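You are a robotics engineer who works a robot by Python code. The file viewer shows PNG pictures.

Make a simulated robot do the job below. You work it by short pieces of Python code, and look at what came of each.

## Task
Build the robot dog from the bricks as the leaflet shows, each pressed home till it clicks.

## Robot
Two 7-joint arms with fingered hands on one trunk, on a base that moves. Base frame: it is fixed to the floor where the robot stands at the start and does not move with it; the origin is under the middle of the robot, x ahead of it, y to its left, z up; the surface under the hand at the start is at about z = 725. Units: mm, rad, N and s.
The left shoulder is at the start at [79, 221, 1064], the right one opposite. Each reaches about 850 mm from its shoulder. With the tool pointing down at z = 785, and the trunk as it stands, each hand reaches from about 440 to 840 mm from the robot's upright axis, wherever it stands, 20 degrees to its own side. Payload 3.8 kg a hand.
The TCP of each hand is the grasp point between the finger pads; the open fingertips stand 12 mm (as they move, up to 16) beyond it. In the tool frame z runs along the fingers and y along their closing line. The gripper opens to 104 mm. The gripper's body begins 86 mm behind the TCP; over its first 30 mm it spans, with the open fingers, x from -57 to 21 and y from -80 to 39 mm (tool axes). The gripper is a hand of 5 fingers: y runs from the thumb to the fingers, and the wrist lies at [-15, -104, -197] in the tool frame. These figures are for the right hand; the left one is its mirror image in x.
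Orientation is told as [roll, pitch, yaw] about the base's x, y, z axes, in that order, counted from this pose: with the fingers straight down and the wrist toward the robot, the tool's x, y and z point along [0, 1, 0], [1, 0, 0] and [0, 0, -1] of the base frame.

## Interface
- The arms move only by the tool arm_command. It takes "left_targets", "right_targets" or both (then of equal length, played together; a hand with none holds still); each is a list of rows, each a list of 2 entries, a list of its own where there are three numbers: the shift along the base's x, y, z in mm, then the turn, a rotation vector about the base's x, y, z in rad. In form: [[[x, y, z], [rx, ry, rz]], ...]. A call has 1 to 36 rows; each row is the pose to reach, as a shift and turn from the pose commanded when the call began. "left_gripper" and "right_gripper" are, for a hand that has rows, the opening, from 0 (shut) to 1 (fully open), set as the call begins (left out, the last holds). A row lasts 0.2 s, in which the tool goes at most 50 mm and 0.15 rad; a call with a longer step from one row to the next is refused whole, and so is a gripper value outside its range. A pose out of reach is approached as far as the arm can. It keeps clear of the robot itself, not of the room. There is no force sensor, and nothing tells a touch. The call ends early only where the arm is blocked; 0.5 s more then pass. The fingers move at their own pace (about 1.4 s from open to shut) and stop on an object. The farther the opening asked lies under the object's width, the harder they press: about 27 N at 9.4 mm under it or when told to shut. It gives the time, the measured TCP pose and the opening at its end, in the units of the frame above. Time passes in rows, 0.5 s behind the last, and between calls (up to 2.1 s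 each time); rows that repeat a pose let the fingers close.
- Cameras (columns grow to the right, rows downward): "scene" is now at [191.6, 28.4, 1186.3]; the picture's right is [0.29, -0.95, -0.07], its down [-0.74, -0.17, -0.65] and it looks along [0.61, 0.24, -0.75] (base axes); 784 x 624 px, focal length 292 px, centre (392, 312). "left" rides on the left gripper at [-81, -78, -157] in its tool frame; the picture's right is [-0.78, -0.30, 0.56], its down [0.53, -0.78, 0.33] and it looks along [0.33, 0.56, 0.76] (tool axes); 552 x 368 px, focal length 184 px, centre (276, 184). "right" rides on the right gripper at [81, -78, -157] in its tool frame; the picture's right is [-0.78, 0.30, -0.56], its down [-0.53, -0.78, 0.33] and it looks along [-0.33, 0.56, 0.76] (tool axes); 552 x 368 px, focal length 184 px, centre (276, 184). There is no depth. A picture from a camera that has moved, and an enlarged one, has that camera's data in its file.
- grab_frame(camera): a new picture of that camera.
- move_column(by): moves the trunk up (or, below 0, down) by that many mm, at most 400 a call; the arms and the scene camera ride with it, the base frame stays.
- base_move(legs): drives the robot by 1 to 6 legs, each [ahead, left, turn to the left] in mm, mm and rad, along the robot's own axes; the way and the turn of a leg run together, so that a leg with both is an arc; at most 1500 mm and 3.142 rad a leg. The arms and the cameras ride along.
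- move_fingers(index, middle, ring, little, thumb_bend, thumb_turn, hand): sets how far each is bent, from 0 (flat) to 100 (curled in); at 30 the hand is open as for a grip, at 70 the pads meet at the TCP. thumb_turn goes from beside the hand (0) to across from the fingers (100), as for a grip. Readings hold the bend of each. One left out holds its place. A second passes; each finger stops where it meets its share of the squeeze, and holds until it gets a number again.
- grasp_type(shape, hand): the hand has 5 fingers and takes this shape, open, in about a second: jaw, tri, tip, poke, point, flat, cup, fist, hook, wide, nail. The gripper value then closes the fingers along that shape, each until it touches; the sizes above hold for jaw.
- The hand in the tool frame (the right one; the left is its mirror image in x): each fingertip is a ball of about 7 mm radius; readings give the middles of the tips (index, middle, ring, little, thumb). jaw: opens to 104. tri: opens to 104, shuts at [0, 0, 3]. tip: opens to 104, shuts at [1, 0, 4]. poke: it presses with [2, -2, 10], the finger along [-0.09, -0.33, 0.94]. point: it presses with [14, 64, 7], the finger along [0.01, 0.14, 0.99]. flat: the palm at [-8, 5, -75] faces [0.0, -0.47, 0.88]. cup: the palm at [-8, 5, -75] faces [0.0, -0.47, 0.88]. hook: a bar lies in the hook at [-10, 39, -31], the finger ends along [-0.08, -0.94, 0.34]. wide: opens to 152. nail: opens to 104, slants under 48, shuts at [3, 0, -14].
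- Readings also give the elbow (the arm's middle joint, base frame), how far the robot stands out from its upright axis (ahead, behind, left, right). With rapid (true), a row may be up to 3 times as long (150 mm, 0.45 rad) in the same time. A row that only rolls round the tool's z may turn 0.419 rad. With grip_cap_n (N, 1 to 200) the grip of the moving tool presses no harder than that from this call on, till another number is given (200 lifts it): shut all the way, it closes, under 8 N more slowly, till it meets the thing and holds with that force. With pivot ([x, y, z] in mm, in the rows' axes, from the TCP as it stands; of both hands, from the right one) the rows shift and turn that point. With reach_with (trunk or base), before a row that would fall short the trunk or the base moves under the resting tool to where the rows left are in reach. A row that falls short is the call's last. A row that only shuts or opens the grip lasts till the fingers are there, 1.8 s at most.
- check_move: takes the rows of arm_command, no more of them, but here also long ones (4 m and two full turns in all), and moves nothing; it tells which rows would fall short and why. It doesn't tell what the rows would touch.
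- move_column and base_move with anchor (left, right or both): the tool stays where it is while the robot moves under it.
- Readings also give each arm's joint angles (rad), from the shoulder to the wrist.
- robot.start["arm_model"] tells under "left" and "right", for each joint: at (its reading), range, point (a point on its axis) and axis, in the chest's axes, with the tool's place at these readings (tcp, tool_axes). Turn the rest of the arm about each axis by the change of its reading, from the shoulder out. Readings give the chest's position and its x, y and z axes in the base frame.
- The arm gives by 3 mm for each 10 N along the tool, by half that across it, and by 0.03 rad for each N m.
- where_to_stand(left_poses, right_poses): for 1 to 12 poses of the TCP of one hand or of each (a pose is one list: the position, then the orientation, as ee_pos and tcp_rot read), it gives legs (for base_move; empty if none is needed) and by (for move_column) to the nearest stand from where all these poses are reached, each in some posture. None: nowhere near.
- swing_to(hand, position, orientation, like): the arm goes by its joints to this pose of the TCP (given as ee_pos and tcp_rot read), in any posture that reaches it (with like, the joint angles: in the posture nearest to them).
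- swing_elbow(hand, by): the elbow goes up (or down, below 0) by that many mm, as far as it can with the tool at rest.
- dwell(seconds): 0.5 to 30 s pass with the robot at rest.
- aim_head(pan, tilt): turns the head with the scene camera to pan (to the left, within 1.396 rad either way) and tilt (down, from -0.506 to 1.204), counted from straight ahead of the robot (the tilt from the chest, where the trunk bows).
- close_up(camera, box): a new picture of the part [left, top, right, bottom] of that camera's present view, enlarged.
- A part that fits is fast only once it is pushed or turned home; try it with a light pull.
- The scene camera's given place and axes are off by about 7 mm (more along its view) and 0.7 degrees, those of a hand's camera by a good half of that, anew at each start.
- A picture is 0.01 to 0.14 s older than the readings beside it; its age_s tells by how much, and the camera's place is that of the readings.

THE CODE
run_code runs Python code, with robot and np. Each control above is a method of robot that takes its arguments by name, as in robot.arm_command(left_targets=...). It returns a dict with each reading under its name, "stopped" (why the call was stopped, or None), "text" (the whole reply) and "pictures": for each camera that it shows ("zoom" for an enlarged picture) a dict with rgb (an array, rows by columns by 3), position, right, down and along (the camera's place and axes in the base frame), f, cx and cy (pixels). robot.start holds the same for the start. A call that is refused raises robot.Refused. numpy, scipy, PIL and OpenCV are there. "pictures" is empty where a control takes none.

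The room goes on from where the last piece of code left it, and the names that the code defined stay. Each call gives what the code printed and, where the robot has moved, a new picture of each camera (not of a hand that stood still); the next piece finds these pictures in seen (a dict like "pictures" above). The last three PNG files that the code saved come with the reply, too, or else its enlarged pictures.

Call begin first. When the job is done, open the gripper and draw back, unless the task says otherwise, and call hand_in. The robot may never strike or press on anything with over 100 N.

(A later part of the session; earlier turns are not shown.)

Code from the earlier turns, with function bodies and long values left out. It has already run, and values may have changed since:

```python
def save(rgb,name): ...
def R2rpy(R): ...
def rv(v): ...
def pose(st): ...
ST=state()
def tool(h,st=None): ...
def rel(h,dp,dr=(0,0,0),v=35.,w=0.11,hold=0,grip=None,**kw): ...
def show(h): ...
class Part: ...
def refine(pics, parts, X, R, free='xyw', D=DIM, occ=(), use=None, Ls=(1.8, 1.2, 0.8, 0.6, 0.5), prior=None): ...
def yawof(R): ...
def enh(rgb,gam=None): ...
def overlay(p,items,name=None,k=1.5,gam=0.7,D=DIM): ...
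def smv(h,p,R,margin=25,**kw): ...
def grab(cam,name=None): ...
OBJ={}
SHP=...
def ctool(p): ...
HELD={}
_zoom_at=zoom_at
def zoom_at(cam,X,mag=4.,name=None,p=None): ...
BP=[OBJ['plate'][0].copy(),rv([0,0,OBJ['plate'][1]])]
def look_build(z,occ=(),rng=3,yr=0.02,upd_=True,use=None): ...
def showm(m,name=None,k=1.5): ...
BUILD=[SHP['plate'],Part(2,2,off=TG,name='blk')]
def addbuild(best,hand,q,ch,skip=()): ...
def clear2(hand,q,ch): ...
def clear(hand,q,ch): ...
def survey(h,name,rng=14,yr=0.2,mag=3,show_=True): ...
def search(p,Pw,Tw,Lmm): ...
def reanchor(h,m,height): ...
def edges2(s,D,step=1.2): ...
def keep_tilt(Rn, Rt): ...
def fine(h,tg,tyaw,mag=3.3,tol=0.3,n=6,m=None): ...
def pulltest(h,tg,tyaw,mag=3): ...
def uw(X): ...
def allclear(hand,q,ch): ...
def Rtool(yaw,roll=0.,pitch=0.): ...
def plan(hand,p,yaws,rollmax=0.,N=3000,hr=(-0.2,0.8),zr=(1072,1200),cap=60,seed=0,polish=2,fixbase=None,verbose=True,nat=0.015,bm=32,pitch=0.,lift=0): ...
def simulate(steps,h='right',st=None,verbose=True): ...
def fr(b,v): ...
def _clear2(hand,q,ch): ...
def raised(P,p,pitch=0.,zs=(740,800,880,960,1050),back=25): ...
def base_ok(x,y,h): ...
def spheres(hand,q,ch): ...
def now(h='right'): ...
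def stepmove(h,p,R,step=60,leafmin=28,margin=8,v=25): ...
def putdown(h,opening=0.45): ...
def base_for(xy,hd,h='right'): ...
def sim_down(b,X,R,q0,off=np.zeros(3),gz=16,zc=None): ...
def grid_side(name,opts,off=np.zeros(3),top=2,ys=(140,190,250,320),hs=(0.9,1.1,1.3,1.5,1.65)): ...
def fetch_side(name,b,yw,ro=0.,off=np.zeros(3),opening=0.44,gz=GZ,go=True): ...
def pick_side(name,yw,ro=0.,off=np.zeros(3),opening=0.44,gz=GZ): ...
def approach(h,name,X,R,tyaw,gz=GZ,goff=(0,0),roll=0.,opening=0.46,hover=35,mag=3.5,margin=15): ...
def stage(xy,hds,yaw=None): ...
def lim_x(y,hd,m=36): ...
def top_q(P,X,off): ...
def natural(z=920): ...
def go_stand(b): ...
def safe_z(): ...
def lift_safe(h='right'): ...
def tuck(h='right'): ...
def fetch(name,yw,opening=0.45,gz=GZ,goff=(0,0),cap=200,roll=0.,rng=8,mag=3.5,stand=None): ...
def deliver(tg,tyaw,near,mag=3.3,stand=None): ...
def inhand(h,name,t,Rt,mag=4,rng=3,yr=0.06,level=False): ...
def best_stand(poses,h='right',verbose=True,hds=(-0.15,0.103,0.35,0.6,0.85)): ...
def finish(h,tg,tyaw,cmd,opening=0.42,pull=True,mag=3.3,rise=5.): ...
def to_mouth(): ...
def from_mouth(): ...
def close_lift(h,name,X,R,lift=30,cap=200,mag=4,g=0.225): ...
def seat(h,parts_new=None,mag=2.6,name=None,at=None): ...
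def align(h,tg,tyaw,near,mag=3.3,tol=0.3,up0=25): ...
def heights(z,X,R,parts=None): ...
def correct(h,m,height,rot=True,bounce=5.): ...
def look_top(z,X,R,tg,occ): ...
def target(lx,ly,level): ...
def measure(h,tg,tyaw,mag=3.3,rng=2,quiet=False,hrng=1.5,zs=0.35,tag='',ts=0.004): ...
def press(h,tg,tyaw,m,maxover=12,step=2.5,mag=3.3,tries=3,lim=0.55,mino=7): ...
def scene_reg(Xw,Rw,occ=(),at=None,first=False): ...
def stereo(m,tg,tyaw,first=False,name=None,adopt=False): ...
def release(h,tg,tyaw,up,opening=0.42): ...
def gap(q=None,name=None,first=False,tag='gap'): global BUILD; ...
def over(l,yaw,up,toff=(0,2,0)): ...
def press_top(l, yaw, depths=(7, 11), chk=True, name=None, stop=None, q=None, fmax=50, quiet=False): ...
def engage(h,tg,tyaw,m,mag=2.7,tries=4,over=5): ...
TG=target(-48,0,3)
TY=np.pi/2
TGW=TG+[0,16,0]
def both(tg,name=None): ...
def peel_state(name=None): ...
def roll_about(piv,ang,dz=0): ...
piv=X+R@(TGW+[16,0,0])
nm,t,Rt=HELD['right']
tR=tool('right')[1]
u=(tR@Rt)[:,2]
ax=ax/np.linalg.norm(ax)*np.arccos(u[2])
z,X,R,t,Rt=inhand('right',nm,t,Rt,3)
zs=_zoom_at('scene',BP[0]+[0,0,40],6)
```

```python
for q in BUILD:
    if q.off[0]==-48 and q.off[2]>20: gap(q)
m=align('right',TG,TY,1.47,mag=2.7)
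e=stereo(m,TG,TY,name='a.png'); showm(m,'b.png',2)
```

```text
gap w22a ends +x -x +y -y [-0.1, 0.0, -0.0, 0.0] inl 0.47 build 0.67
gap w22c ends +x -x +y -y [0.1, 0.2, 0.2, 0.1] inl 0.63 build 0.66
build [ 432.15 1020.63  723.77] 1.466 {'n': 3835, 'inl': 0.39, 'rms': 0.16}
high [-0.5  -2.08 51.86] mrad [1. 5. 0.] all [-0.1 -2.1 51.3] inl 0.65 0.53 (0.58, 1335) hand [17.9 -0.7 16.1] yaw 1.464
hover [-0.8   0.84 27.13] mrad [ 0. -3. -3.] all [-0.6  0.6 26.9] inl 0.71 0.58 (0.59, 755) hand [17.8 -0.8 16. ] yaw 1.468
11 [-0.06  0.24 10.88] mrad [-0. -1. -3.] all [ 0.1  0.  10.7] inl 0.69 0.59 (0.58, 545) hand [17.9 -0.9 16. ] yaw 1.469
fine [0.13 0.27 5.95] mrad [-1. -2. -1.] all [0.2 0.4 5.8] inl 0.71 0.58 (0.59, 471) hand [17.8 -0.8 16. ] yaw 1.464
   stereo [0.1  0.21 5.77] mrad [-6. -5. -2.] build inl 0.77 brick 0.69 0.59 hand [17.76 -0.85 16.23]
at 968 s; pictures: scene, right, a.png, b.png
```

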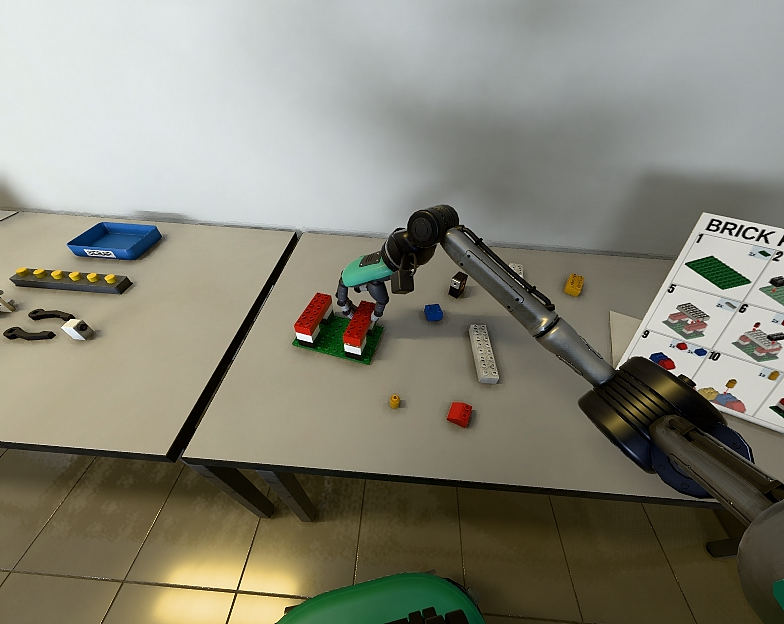

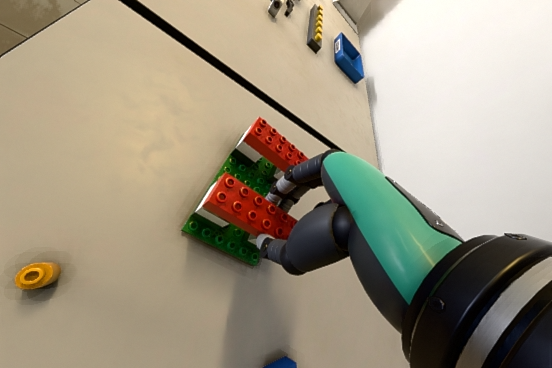

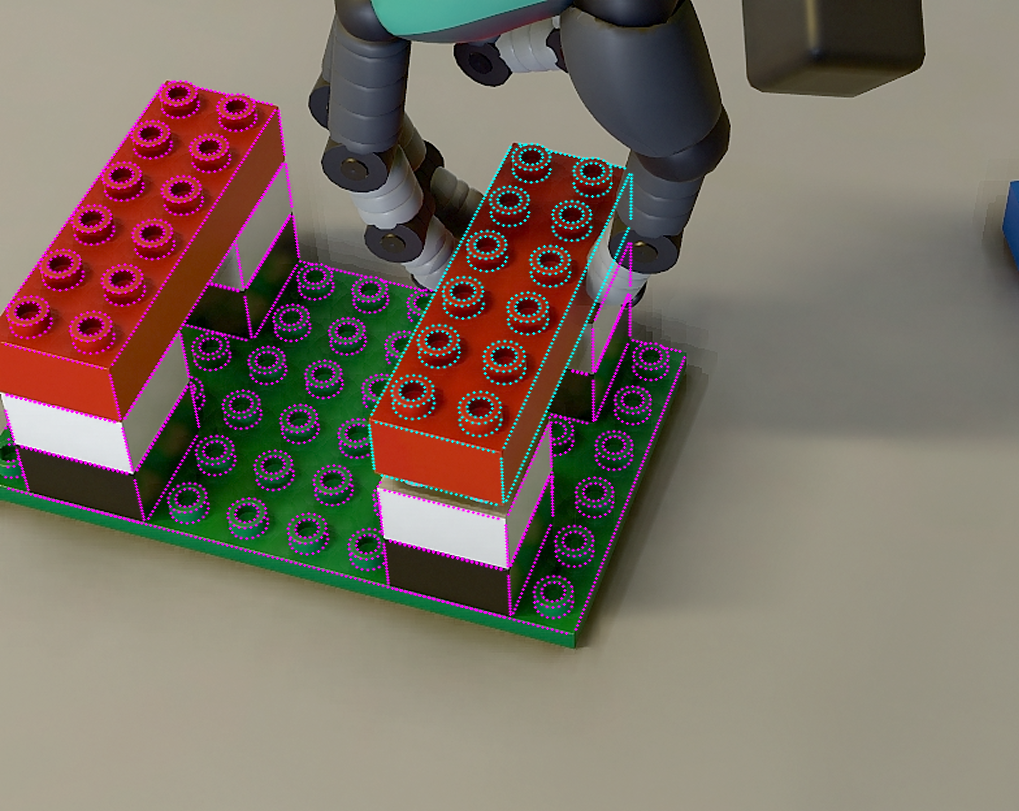

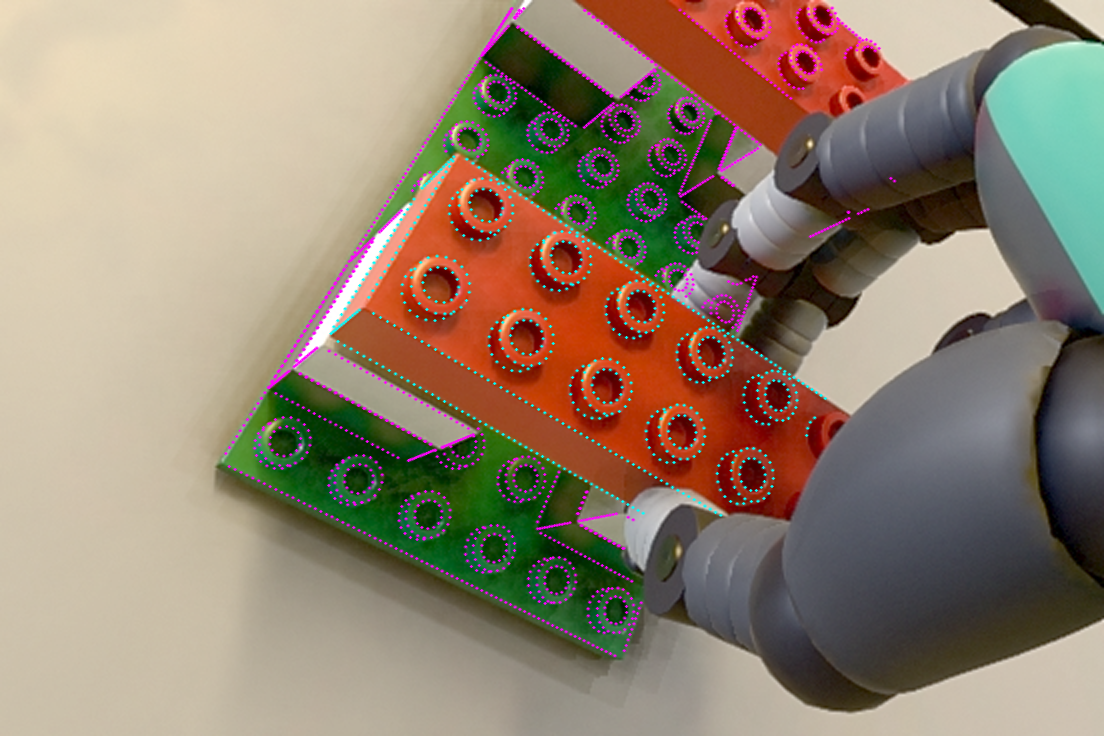

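```python
m,cmd=engage('right',TG,TY,m,over=4)
e=stereo(m,TG,TY)
if m['e'][2]<3.4 and np.linalg.norm(m['e'][:2])<0.8:
    release('right',TG,TY,-cmd-0.5+max(0,m['e'][2])*0)
    gap(name='a.png')
```

```text
cmd 1.5 [ 0.52 -0.52  3.2 ] mrad [ 1. -2. -2.] all [ 0.6 -0.4  3. ] inl 0.66 0.58 (0.53, 468) hand [17.6 -0.7 16. ] yaw 1.465
cmd -4.0 [ 0.95 -0.73  2.02] mrad [-4. -7. -8.] all [ 1.1 -0.9  1.8] inl 0.61 0.59 (0.59, 468) hand [17.  -0.3 15.8] yaw 1.466
   stereo [0.17 0.16 3.3 ] mrad [ 9. -4. -1.] build inl 0.76 brick 0.73 0.6 hand [17.91 -1.07 14.5 ]
at 969 s; pictures: scene, right, 1954_zoom.png, 1957_zoom.png, 1959_zoom.png
```

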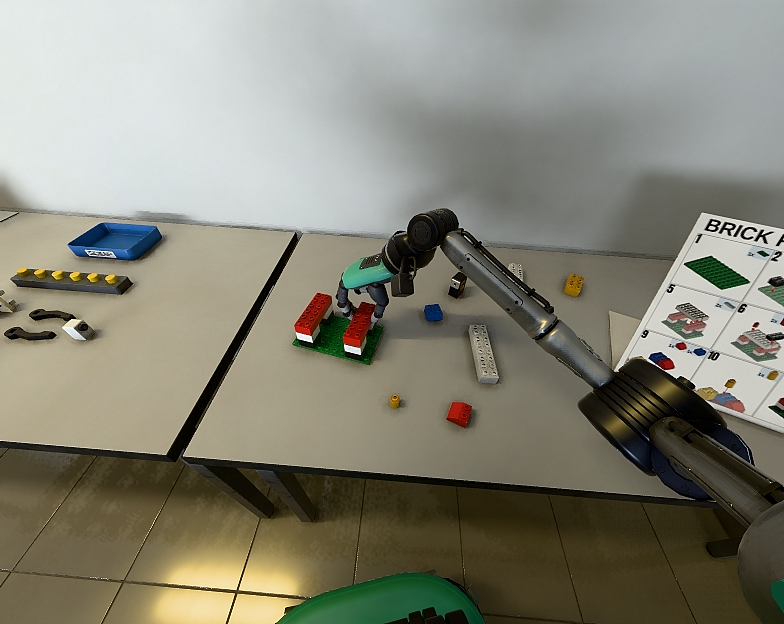

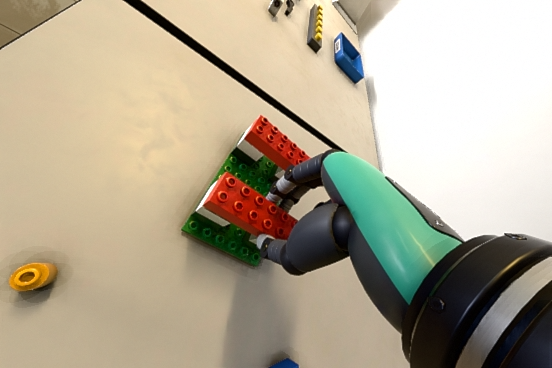

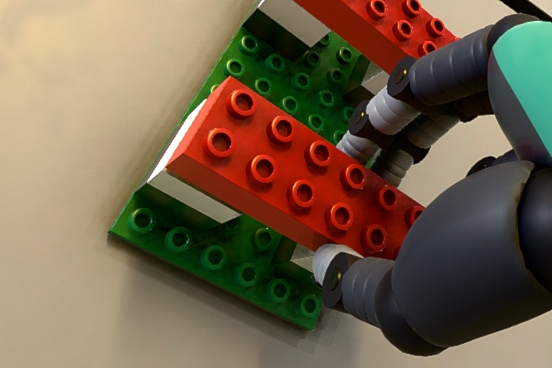

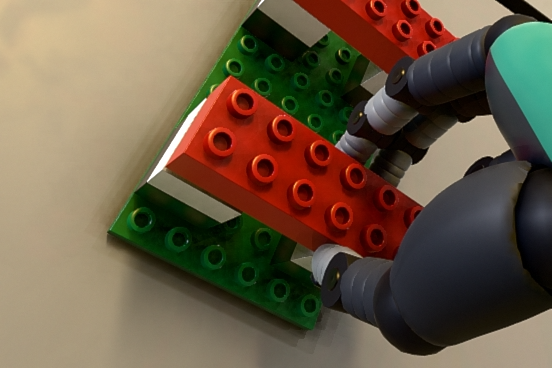

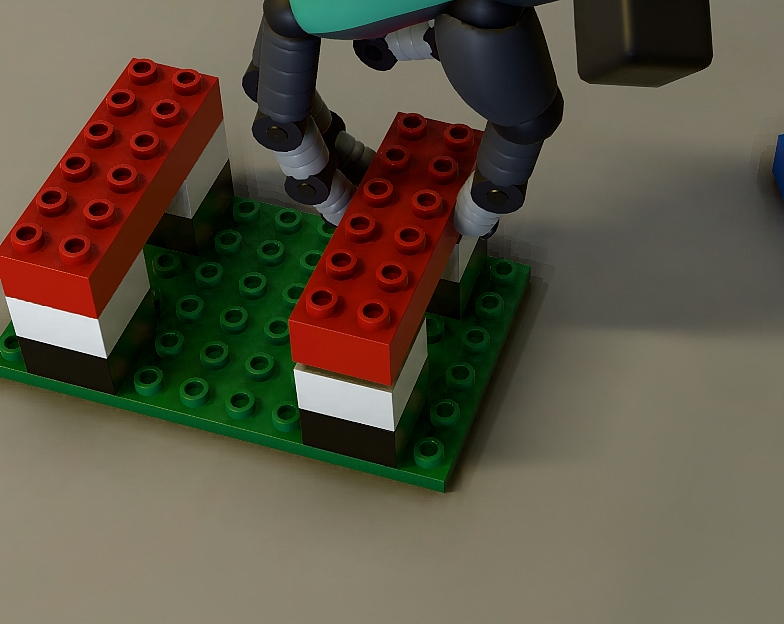

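```python
release('right',TG,TY,6.0)
hh=gap(name='a.png')
rel('right',[0,0,0],grip=0.3); rel('right',[0,0,0],grip=0.07)
print(ST['right_fingertips'])
```

```text
gap red26a ends +x -x +y -y [3.5, 2.7, 3.1, 3.0] inl 0.8 build 0.77
[[8.1, 9.1, 3.1], [-8.5, 9.5, 3.5], [-24.5, -6.6, -55.8], [-36.3, -8.6, -62.0], [0.2, -7.8, 1.9]]
at 976 s; pictures: scene, right, a.png
```

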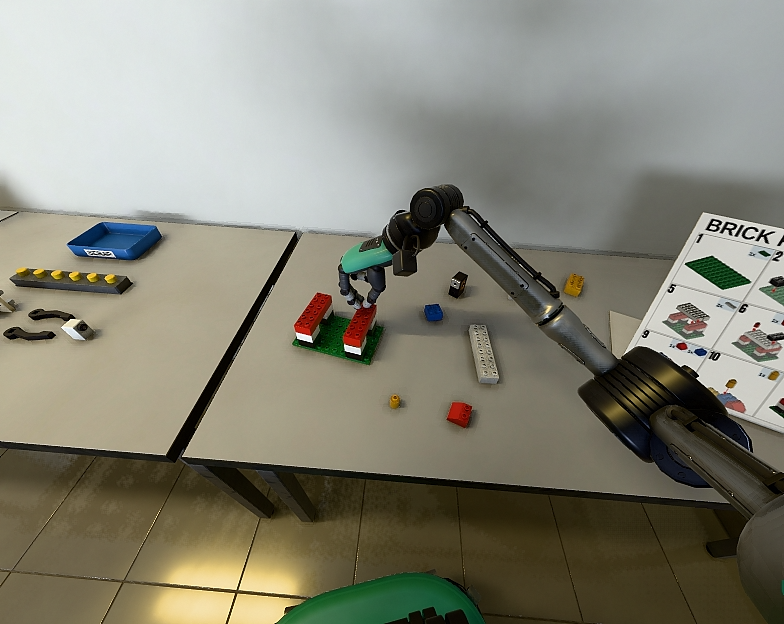

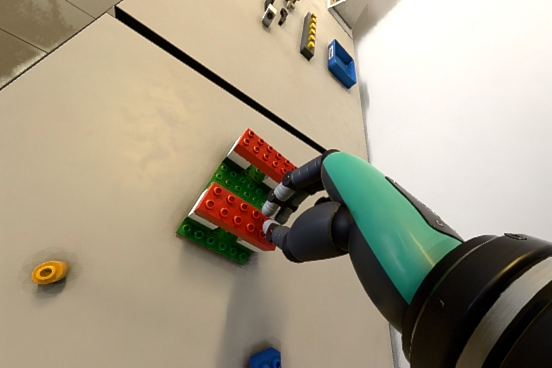

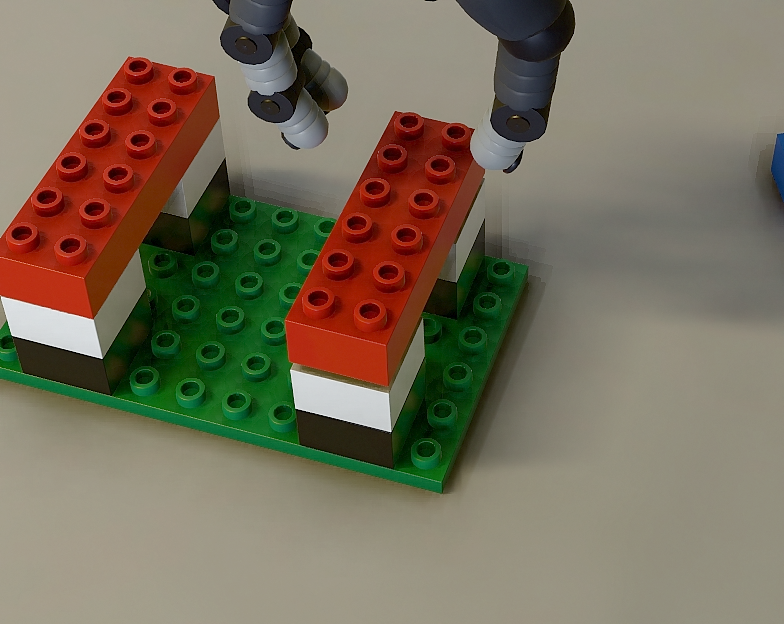

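```python
zt=TG[2]+19.2+4.4
press_top([-48,18,zt+2],1.47,depths=(8,12),stop=[0])
press_top([-48,-32,zt+1],1.47,depths=(8,12,14),stop=[1])
press_top([-48,32,zt],1.47,depths=(8,12,14),stop=[0],name='a.png')
```

```text
press [-48  18] over 8 ~25 N gap red26a ends +x -x +y -y [0.9, 3.1, 2.0, 2.0] inl 0.28 build 0.75
 press [-48  18] over 12 ~31 N gap red26a ends +x -x +y -y [0.4, -0.5, 0.1, -0.2] inl 0.27 build 0.74
 press [-48 -32] over 8 ~26 N gap red26a ends +x -x +y -y [0.5, 0.4, 0.5, 0.3] inl 0.31 build 0.77
 press [-48 -32] over 12 ~39 N gap red26a ends +x -x +y -y [3.2, 4.0, 3.8, 3.4] inl 0.36 build 0.77
 press [-48 -32] over 14 ~47 N gap red26a ends +x -x +y -y [3.4, 4.1, 4.0, 3.5] inl 0.34 build 0.78
 press [-48  32] over 8 ~23 N gap red26a ends +x -x +y -y [2.9, 3.9, 3.5, 3.3] inl 0.28 build 0.7
 press [-48  32] over 12 ~37 N gap red26a ends +x -x +y -y [2.1, 4.5, 3.3, 3.3] inl 0.26 build 0.71
 press [-48  32] over 14 ~44 N gap red26a ends +x -x +y -y [2.3, 4.3, 3.2, 3.3] inl 0.27 build 0.7
at 1001 s; pictures: scene, right, a.png
```

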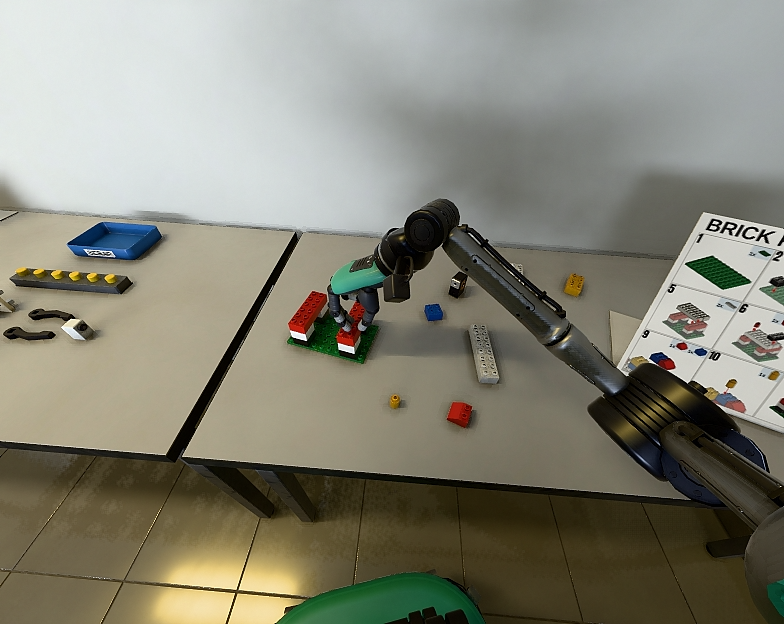

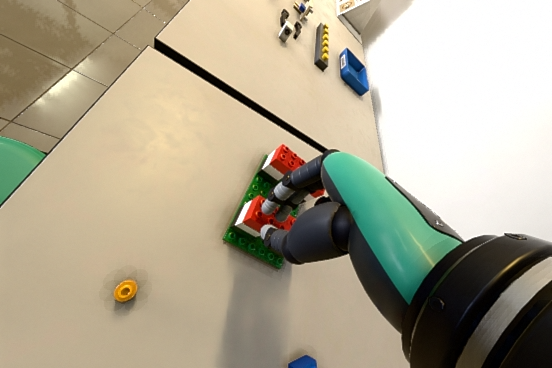

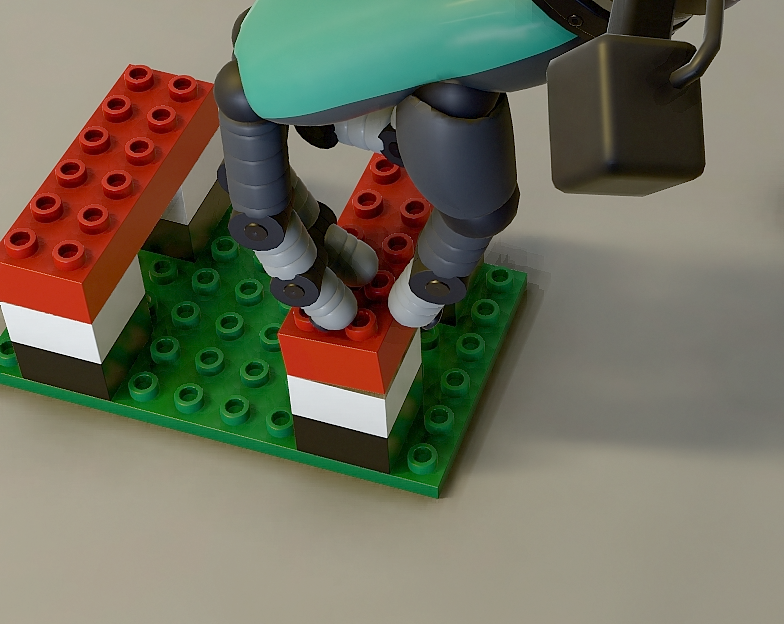

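```python
rel('right',[0,0,55],v=15,hold=1)
z=zoom_at('right',BP[0]+[0,0,40],2.4); X,Rb,info=look_build(z,rng=6,yr=0.06); print(X,yawof(Rb),info)
overlay(z,[(BUILD,X,Rb)],'b.png',k=2,gam=0.7)
hh=gap(name='a.png')
```

```text
[ 434.37 1030.57  723.56] 1.4543855749402204 {'n': 3105, 'inl': 0.42, 'rms': 0.15}
gap red26a ends +x -x +y -y [3.0, 3.5, 3.2, 3.3] inl 0.36 build 0.78
at 1002 s; pictures: scene, right, b.png, a.png
```

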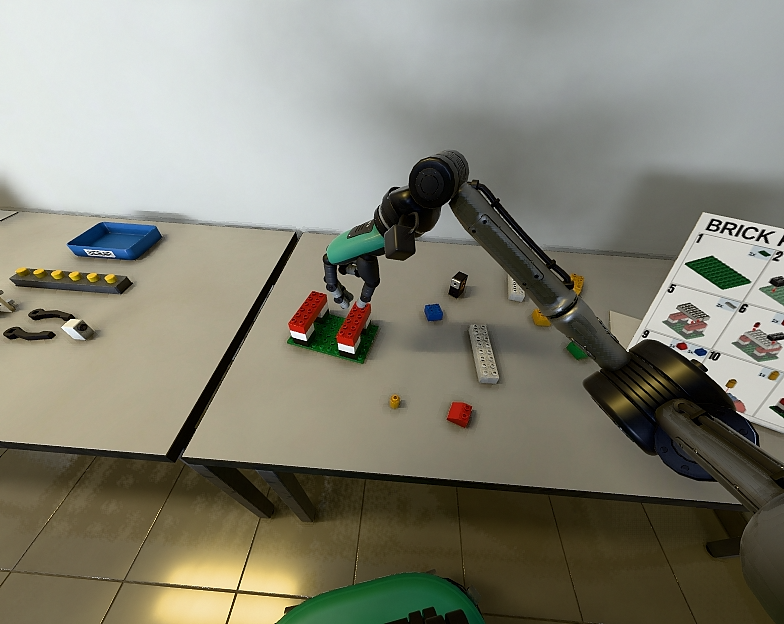

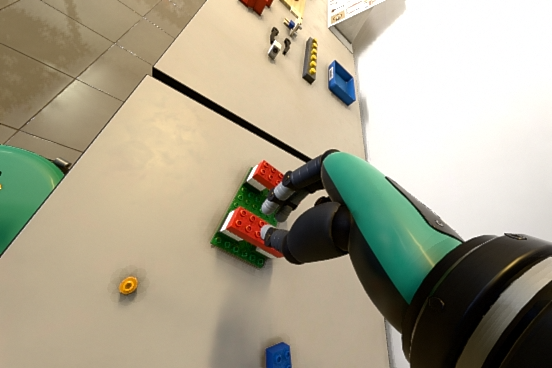

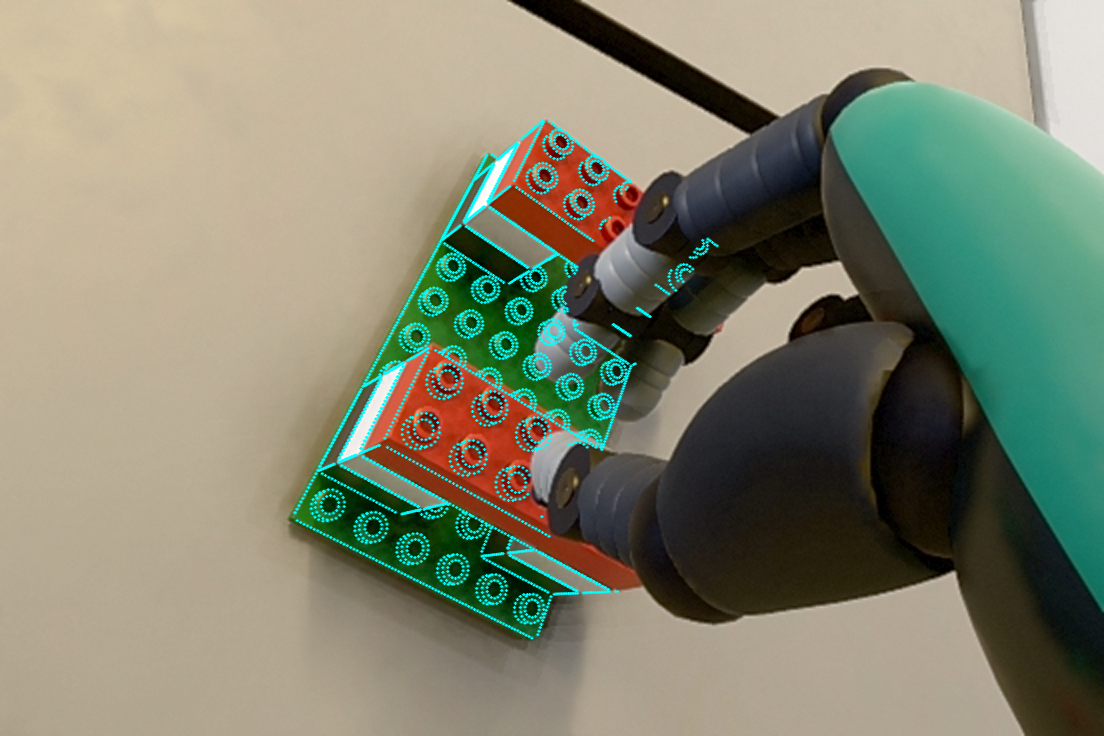

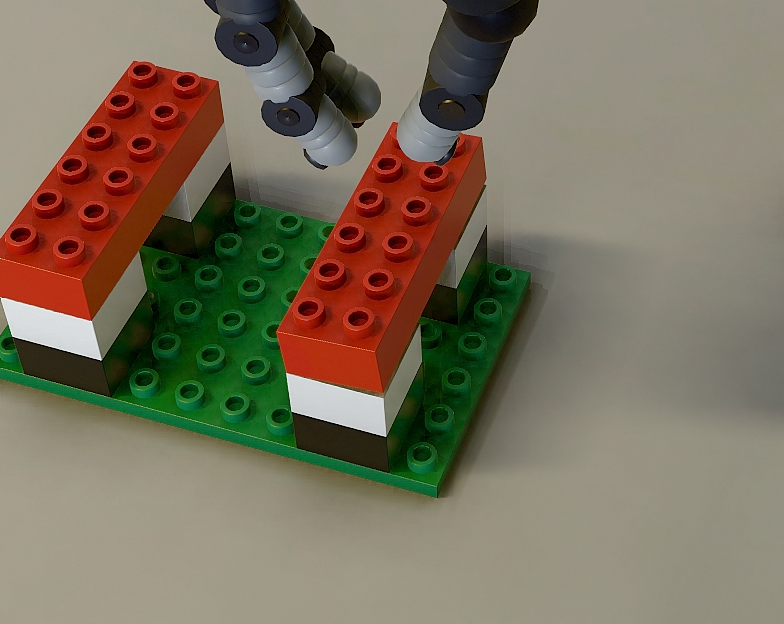

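```python
src='''
def gap(q=None,name=None,first=False,tag='gap',ov=False):
    global BUILD
    q=q or BUILD[-1]
    full=BUILD; BUILD=[o for o in full if o is not q]; X,R=BP[0],rv([0,0,yawof(BP[1])]); qq=[Part(q.nx,q.ny,q.kind)]
    Xb,Rb=X+R@q.off,R@rv([0,0,q.yaw])
    try: z2,info=scene_reg(X,R,[(qq,Xb+[0,0,1.5],Rb)],at=Xb-[0,0,10],first=first)
    finally: BUILD=full
    best=None; L=8*q.nx; W=8*q.ny; occ=None
    st=[(0,0,0),(1.6,0,0),(3.2,0,0)]+[(1.0,s*1.0/W,0) for s in (1,-1)]+[(1.6,s*1.6/W,0) for s in (1,-1)]+[(1.6,0,s*1.6/L) for s in (1,-1)]+[(0.8,0,s*0.8/L) for s in (1,-1)]
    for h0,rl,tl in st:
        X1,R1,ib=refine([z2],qq,Xb+[0,0,h0],Rb@rv([rl,tl,0]),'zrp',prior=dict(r=0.1,p=0.1),Ls=(1.2,.8,.5,.5))
        if best is None or ib['inl']>best[2]['inl']: best=(X1,R1,ib)
    X1,R1,ib=best; a,b_=max(8*q.nx-8,8),max(8*q.ny-8,8)
    hh=[round(float((X1+R1@[u,v,0])[2]-Xb[2]),1) for u,v in ((a,0),(-a,0),(0,b_),(0,-b_))]
    print(tag,q.name,'ends +x -x +y -y',hh,'inl',ib['inl'],'build',info['inl'])
    if name:
        if ov: overlay(z2,[(qq,X1,R1)],name,k=1.3,gam=0.7)
        else: save(enh(z2['rgb'],0.7),name)
    return hh
'''
try:
    import linecache
    fn='<gap2>'; linecache.cache[fn]=(len(src),None,src.splitlines(True),fn); exec(compile(src,fn,'exec'),globals())
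except Exception as e: print(e)
hh=gap(name='a.png',ov=True)
print(ST['right_fingertips'])
```

```text
gap red26a ends +x -x +y -y [1.1, 1.5, 1.9, 0.6] inl 0.76 build 0.78
[[8.4, 11.1, 4.0], [-7.8, 10.8, 3.8], [-25.5, -6.9, -55.1], [-36.3, -8.6, -62.0], [0.1, -11.8, 3.3]]
at 1002 s; pictures: a.png
```

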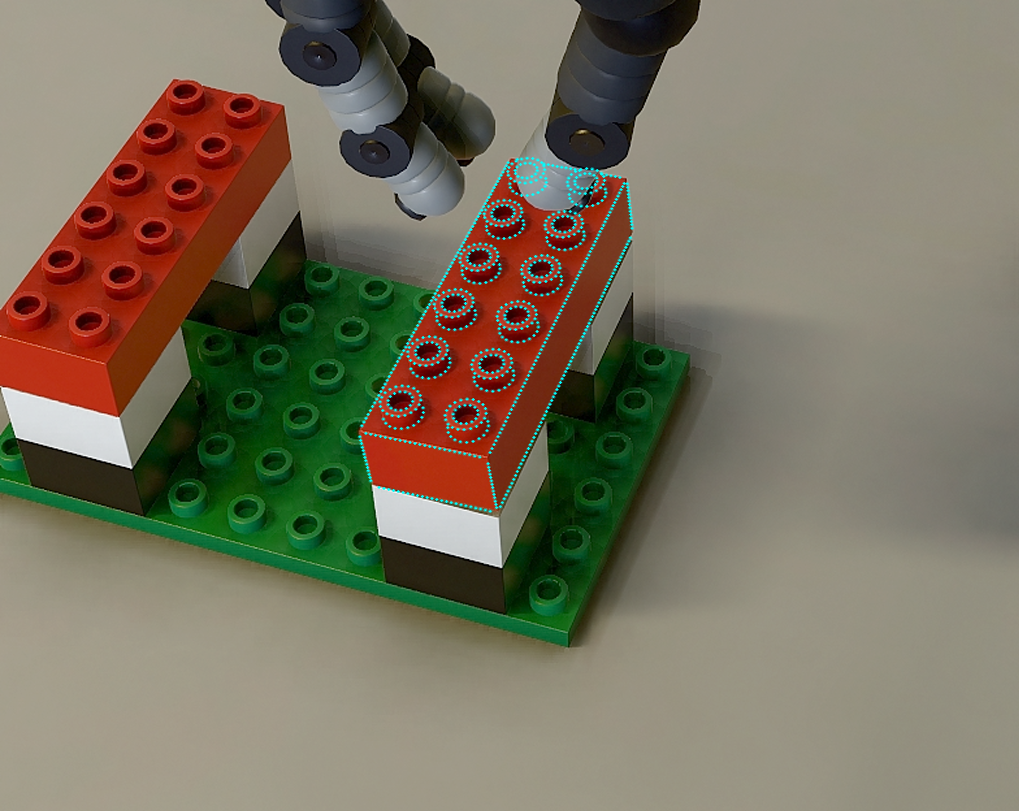

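```python
def defn(src,fn):
    fn='<'+fn+'>'; linecache.cache[fn]=(len(src),None,src.splitlines(True),fn); exec(compile(src,fn,'exec'),globals())
defn('''
def press_top(l,yaw,depths=(7,11),chk=True,name=None,stop=None,q=None,fmax=52,side=0.25,reset=True):
    # l: place on the stud tops (plate frame) for the middle between index and middle fingertip
    if reset and abs(ST['right_fingertips'][0][1]-9.1)>0.8: rel('right',[0,0,0],grip=0.2); rel('right',[0,0,0],grip=0.07)
    TO=np.array([0,9.3,0]); p,R=over(l,yaw,12,TO); cur=tool('right')[0]
    if np.linalg.norm((cur-p)[:2])>10: smv('right',[p[0],p[1],max(cur[2],p[2]+8)],R,margin=15)
    smv('right',p,R,v=10,margin=15)
    z=zoom_at('right',BP[0]+BP[1]@np.array([l[0],l[1],l[2]-25]),2.4); X,Rb,info=look_build(z,rng=5,yr=0.04); tp,tR=ctool(z)
    if info['inl']<0.3: overlay(z,[(BUILD,X,Rb)],'a.png'); raise Exception('poor fit before press')
    d=X+Rb@np.array(l,float)+[0,0,10]-R@TO-tp
    rel('right',d+[0,0,5],v=4,hold=1); cmd=-5; p0=tool('right')[0]; z0=p0[2]-5; hh=None; s0=None; lat=0; ty=R[:,1]
    for dd in depths:
        dl=-side*dd-lat
        if cmd<0: rel('right',[0,0,cmd],v=2.5); cmd=0
        rel('right',np.array([0,0,-(dd-cmd)])+ty*dl,v=2,hold=2); cmd=dd; lat+=dl; sunk=z0-tool('right')[0][2]; F=(dd-sunk)*3.3
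        f=ST['right_fingertips']
        print(' press',np.round(l[:2]),'over',dd,'~%.0f N'%F,'tool y %.1f'%((tool('right')[0]-p0)@ty),'tips',f[0][1:],f[1][1:],end=' ')
        if chk:
            hh=gap(q,name=name)
            if stop is not None and max(hh[i] for i in stop)<0.5 and F>30: break
        else: print()
        if F>fmax-9: break
    rel('right',np.array([0,0,cmd])-ty*lat,v=5); rel('right',[0,0,12],v=6)
    z=zoom_at('right',BP[0]+BP[1]@np.array([l[0],l[1],l[2]-25]),2.4); X2,Rb2,info=look_build(z,rng=5,yr=0.04); print('   slid',np.round(Rb.T@(X2-X),1),info['inl'])
    return hh
''','pt2')
press_top([-56,32,zt+1],1.46,depths=(8,12,14),stop=[0,2])
press_top([-56,-32,zt+1],1.46,depths=(8,12,14),stop=[1,2],name='a.png')
```

```text
press [-56  32] over 8 ~29 N tool y 0.1 tips [8.7, 3.2] [9.5, 2.9] gap red26a ends +x -x +y -y [0.1, 1.2, 0.6, 0.7] inl 0.49 build 0.73
 press [-56  32] over 12 ~41 N tool y -0.4 tips [9.8, 3.5] [10.4, 4.8] gap red26a ends +x -x +y -y [0.3, 1.1, 0.6, 0.7] inl 0.51 build 0.72
 press [-56  32] over 14 ~51 N tool y -1.8 tips [9.2, 2.9] [10.4, 4.8] gap red26a ends +x -x +y -y [-0.1, 1.5, 0.6, 0.7] inl 0.51 build 0.73
   slid [ 0.1 -0.4  1.7] 0.49
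 press [-56 -32] over 8 ~25 N tool y -1.2 tips [9.5, 3.4] [9.4, 3.3] gap red26a ends +x -x +y -y [0.1, 0.4, 0.1, 0.5] inl 0.74 build 0.77
 press [-56 -32] over 12 ~40 N tool y -0.3 tips [10.1, 4.6] [11.7, 4.2] gap red26a ends +x -x +y -y [0.1, 0.4, 0.0, 0.5] inl 0.74 build 0.77
   slid [-1.1  0.7 -0.7] 0.55
at 1023 s; pictures: scene, right, a.png
```

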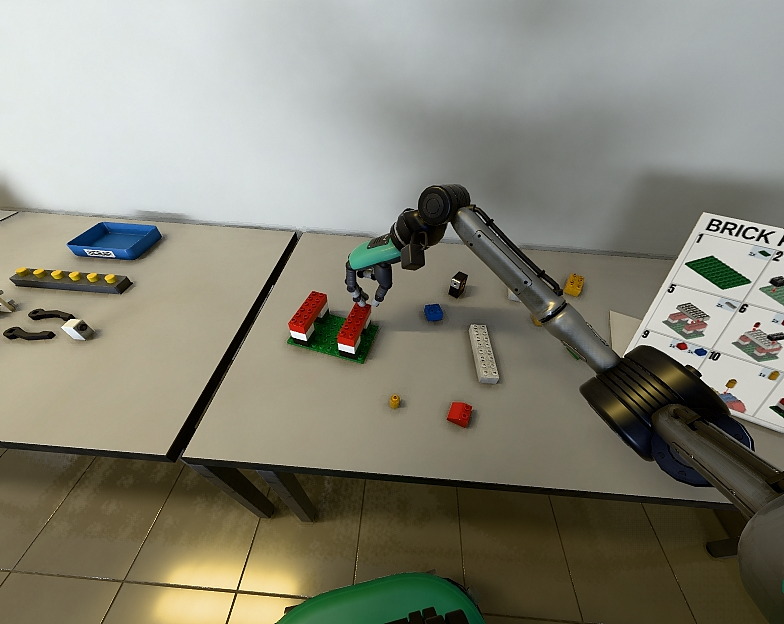

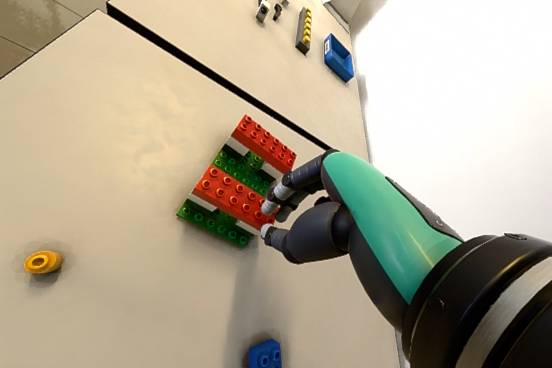

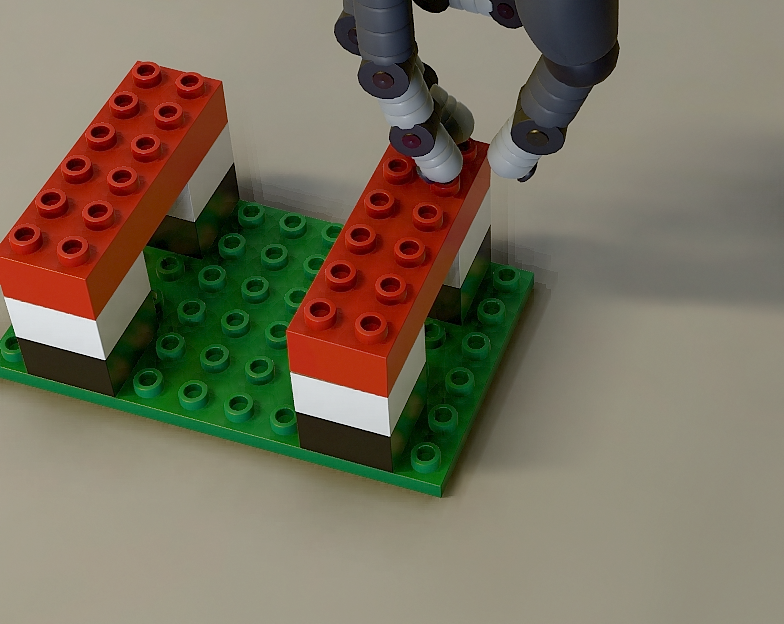

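```python
press_top([-47,-32,zt-1],1.46,depths=(12,))
press_top([-47,32,zt-1],1.46,depths=(12,))
rel('right',[0,0,70],v=20,hold=1)
hh=gap(name='a.png'); hh=gap([q for q in BUILD if q.name=='red26b'][0]) if any(q.name=='red26b' for q in BUILD) else None
print([q.name for q in BUILD])
```

```text
press [-47 -32] over 12 ~36 N tool y -2.8 tips [9.4, 3.1] [10.1, 2.9] gap red26a ends +x -x +y -y [0.1, -0.1, 0.0, -0.0] inl 0.71 build 0.78
   slid [4.  0.2 2. ] 0.23
 press [-47  32] over 12 ~35 N tool y -2.3 tips [9.8, 4.1] [9.5, 3.0] gap red26a ends +x -x +y -y [-0.4, 0.1, -0.1, -0.1] inl 0.43 build 0.7
   slid [ 6.  -1.9  0.3] 0.24
gap red26a ends +x -x +y -y [-0.2, -0.1, -0.1, -0.2] inl 0.83 build 0.78
gap red26b ends +x -x +y -y [0.1, -0.2, -0.1, -0.0] inl 0.84 build 0.77
['', 'blk', 'blkL', 'blkA', 'blkB', 'w22b', 'w22a', 'w22d', 'w22c', 'red26b', 'red26a']
at 1043 s; pictures: scene, right, a.png
```

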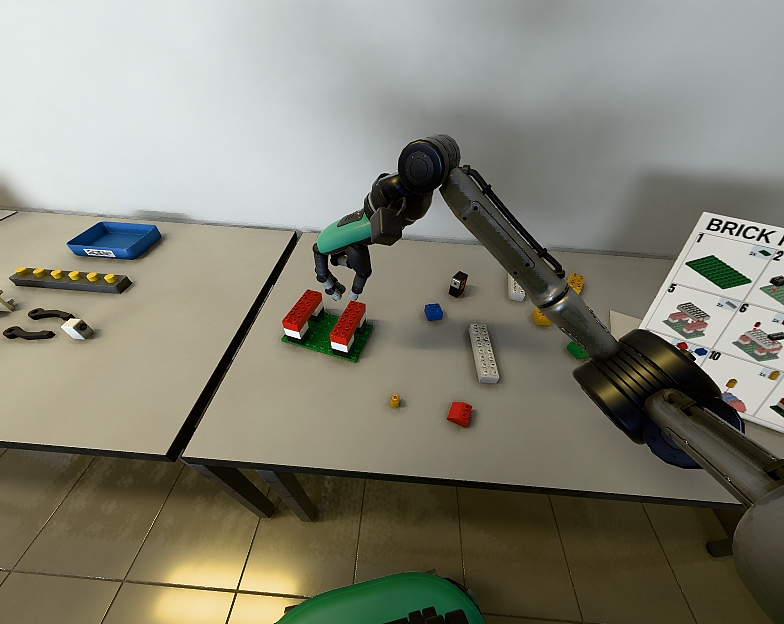

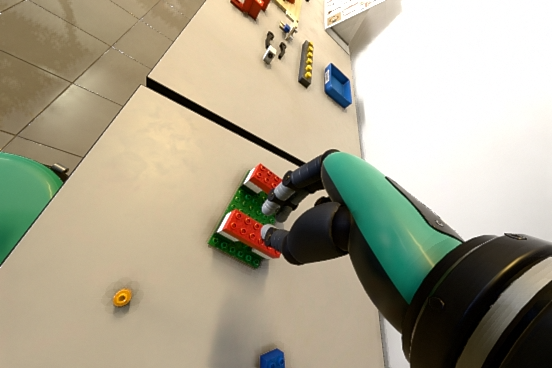

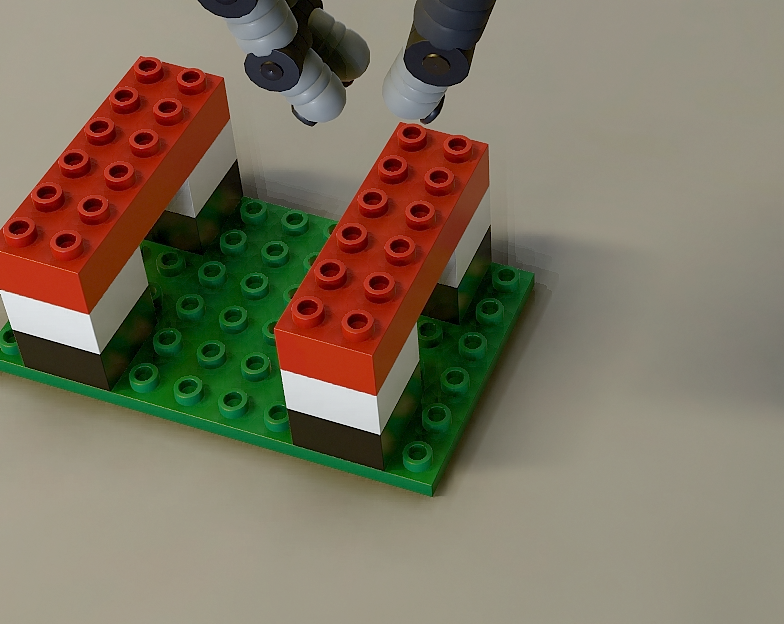

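```python
z=zoom_at('right',BP[0]+[0,0,40],2.2); X,Rb,info=look_build(z,rng=12,yr=0.08); print(X,yawof(Rb),info)
overlay(z,[(BUILD,X,Rb)],'b.png',k=1.5,gam=0.7)
hh=gap(first=True)
p=grab('scene')
def px2w(p,u,v,zz):
    d=np.array(p['along'])+np.array(p['right'])*(u-p['cx'])/p['f']+np.array(p['down'])*(v-p['cy'])/p['f']; o=np.array(p['position']); return o+d*(zz-o[2])/d[2]
for uv in((183,458),(303,232),(168,458),(296,232)): print(px2w(p,*uv,724))
print(OBJ.keys()); print({k:(np.round(v[0]),round(v[1],2)) for k,v in OBJ.items()})
```

```text
[ 435.17 1042.68  724.11] 1.43343937705453 {'n': 3282, 'inl': 0.46, 'rms': 0.15}
gap red26a ends +x -x +y -y [-0.2, -0.1, -0.2, -0.2] inl 0.83 build 0.79
[ 171.13 1179.06  724.  ]
[ 818.74 1248.54  724.  ]
[ 167.35 1200.09  724.  ]
[ 813.68 1268.75  724.  ]
dict_keys(['slope', 'w28a', 'blue22', 'w22a', 'w28b', 'blkL', 'grn', 'red26a', 'blkA', 'y24', 'y22', 'yr', 'w22b', 'red26b', 'red24', 'rr', 'blue23', 'blkR', 'blk24', 'w22c', 'w22d', 'plate', 'blkB'])
{'slope': (array([315., 777., 724.]), np.float64(1.3)), 'w28a': (array([437., 728., 724.]), np.float64(0.12)), 'blue22': (array([536., 836., 724.]), np.float64(0.36)), 'w22a': (array([688., 715., 724.]), np.float64(0.49)), 'w28b': (array([706., 634., 724.]), np.float64(-0.1)), 'blkL': (array([572., 585., 724.]), np.float64(-0.47)), 'grn': (array([501., 539., 724.]), np.float64(0.48)), 'red26a': (array([444., 621., 724.]), np.float64(-0.69)), 'blkA': (array([608., 899., 724.]), np.float64(0.51)), 'y24': (array([709., 490., 724.]), np.float64(-0.41)), 'y22': (array([570., 594., 724.]), np.float64(0.12)), 'yr': (array([308., 885., 724.]), np.float64(0.5)), 'w22b': (array([ 671., 1002.,  724.]), np.float64(-0.33)), 'red26b': (array([ 583., 1117.,  724.]), np.float64(-1.42)), 'red24': (array([777.,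 130., 724.]), np.float64(-1.31)), 'rr': (array([ 846., -171.,  724.]), np.float64(0.0)), 'blue23': (array([ 629., -137.,  724.]), np.float64(-0.1)), 'blkR': (array([ 558., -127.,  724.]), np.float64(-0.21)), 'blk24': (array([ 469., -150.,  724.]), np.float64(-1.04)), 'w22c': (array([440., -72., 724.]), np.float64(-0.31)), 'w22d': (array([372., -72., 724.]), np.float64(0.14)), 'plate': (array([807., -50., 724.]), np.float64(1.47)), 'blkB': (array([600., 989., 724.]), np.float64(-0.61))}
at 1043 s; pictures: b.png
```

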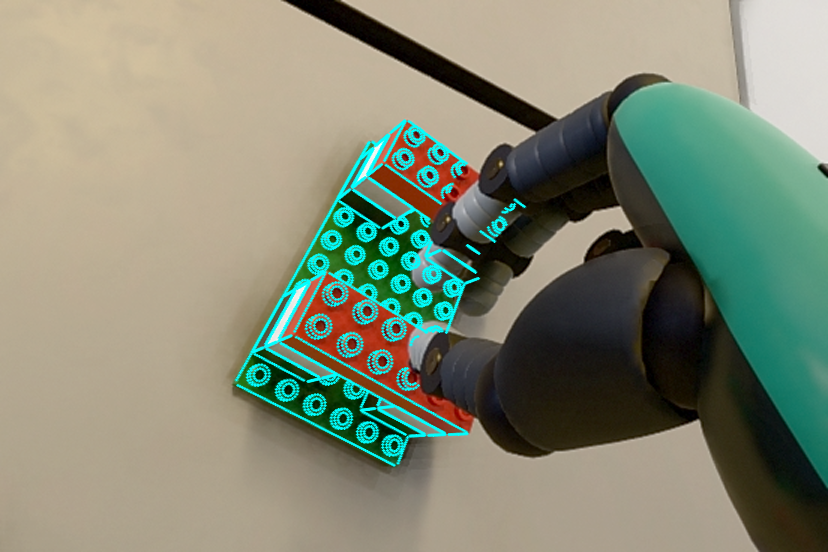

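```python
OBJ['w28a']=(np.array([444.,733,724]),0.13)
rel('right',[0,0,0],grip=0.45)
name='w28b'; X,y=OBJ[name]; R=Rtool(1.47,0); b=best_stand([(X+[0,0,16],R)])
lift_safe()
if np.abs(np.array(b)-pose(ST)).max()>1e-6: tuck(); go_stand(b)
smv('right',[X[0],X[1],max(safe_z(),800)],R)
smv('right',X+[0,0,100],R)
X,Rb,info=survey('right',name,rng=22,mag=2.2); show('right')
```

```text
stand [-69.85 583.68   0.85] cost 1.74 [ 0.92  1.14 -0.58  0.93  1.8  -1.17 -1.14]
base [-72.   587.7    0.85] {'base': (42, ''), 'rleaf': (81, 'elbow'), 'rtable': (90, 'elbow'), 'rbuild': (103, 'fing')}
Traceback (most recent call last):
  File "code125", line 6, in <module>
    smv('right',[X[0],X[1],max(safe_z(),800)],R)
    ~~~^^^^^^^^^^^^^^^^^^^^^^^^^^^^^^^^^^^^^^^^^
  File "code16", line 51, in smv
    if min(v[0] for v in w.values())<margin: raise Exception(f'clearance {w} ik {e:.3f}')
                                             ^^^^^^^^^^^^^^^^^^^^^^^^^^^^^^^^^^^^^^^^^^^^
Exception: clearance {'leaf': (7, 'fore'), 'back': (118, 'palm'), 'side': (599, 'elbow'), 'table': (100, 'elbow'), 'build': (202, 'hand')} ik 0.000
at 1049 s; pictures: scene, right, left
```

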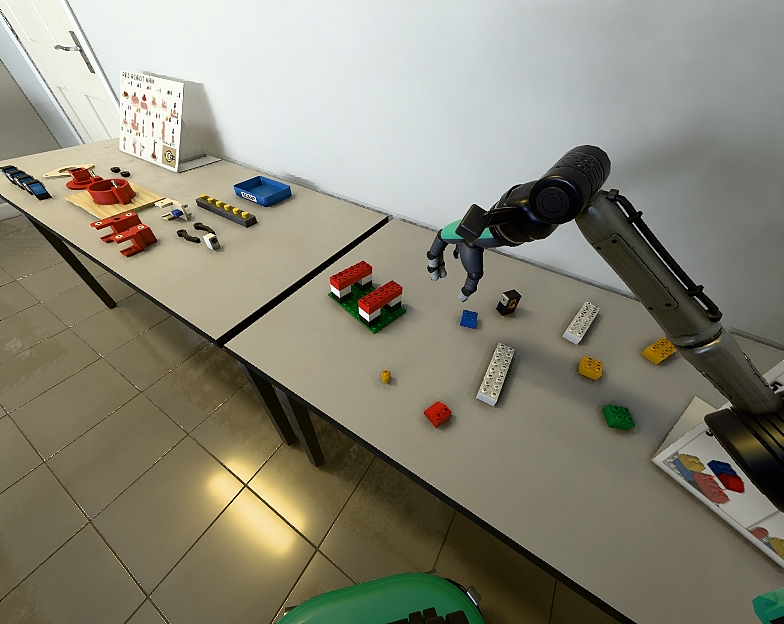

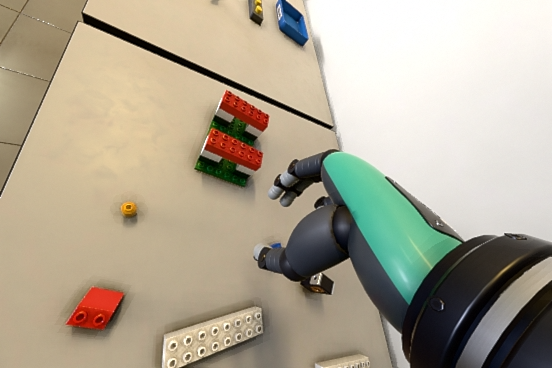

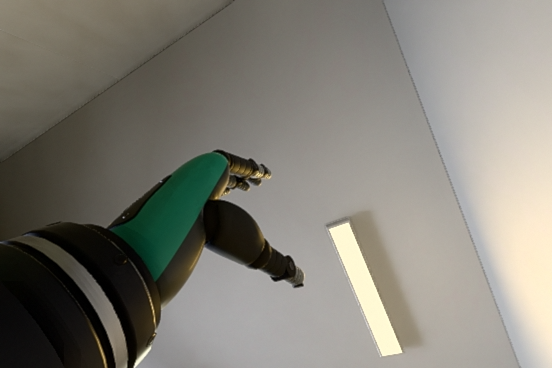

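```python
name='w28a'; X,y=OBJ[name]; R=Rtool(1.70,0); b=best_stand([(X+[0,0,16],R)])
b2=best_stand([(OBJ['w28b'][0]+[0,0,16],Rtool(-0.1,0))])
p_=BP[0]+BP[1]@np.array([0,16,64.4+16])
b3=best_stand([(p_,Rtool(-0.14,0))]); b4=best_stand([(p_,Rtool(1.43,0))])
```

```text
stand [-65.54 683.     0.1 ] cost 0.06 [ 1.14  0.48 -1.04  1.54  1.42 -1.23 -0.79]
stand [-77.38 783.68   0.6 ] cost 0.13 [ 0.73  1.26 -0.59  1.44  0.8  -1.01  0.92]
stand [-269.25 1194.9     0.1 ] cost 0.06 [ 1.18  0.62 -0.83  1.51  0.54 -1.4   0.84]
stand [-219.85 1094.9     0.35] cost 0.09 [ 1.1   0.94 -0.74  1.49  1.59 -1.26 -0.77]
at 1049 s; pictures: none, as the robot has not moved
```

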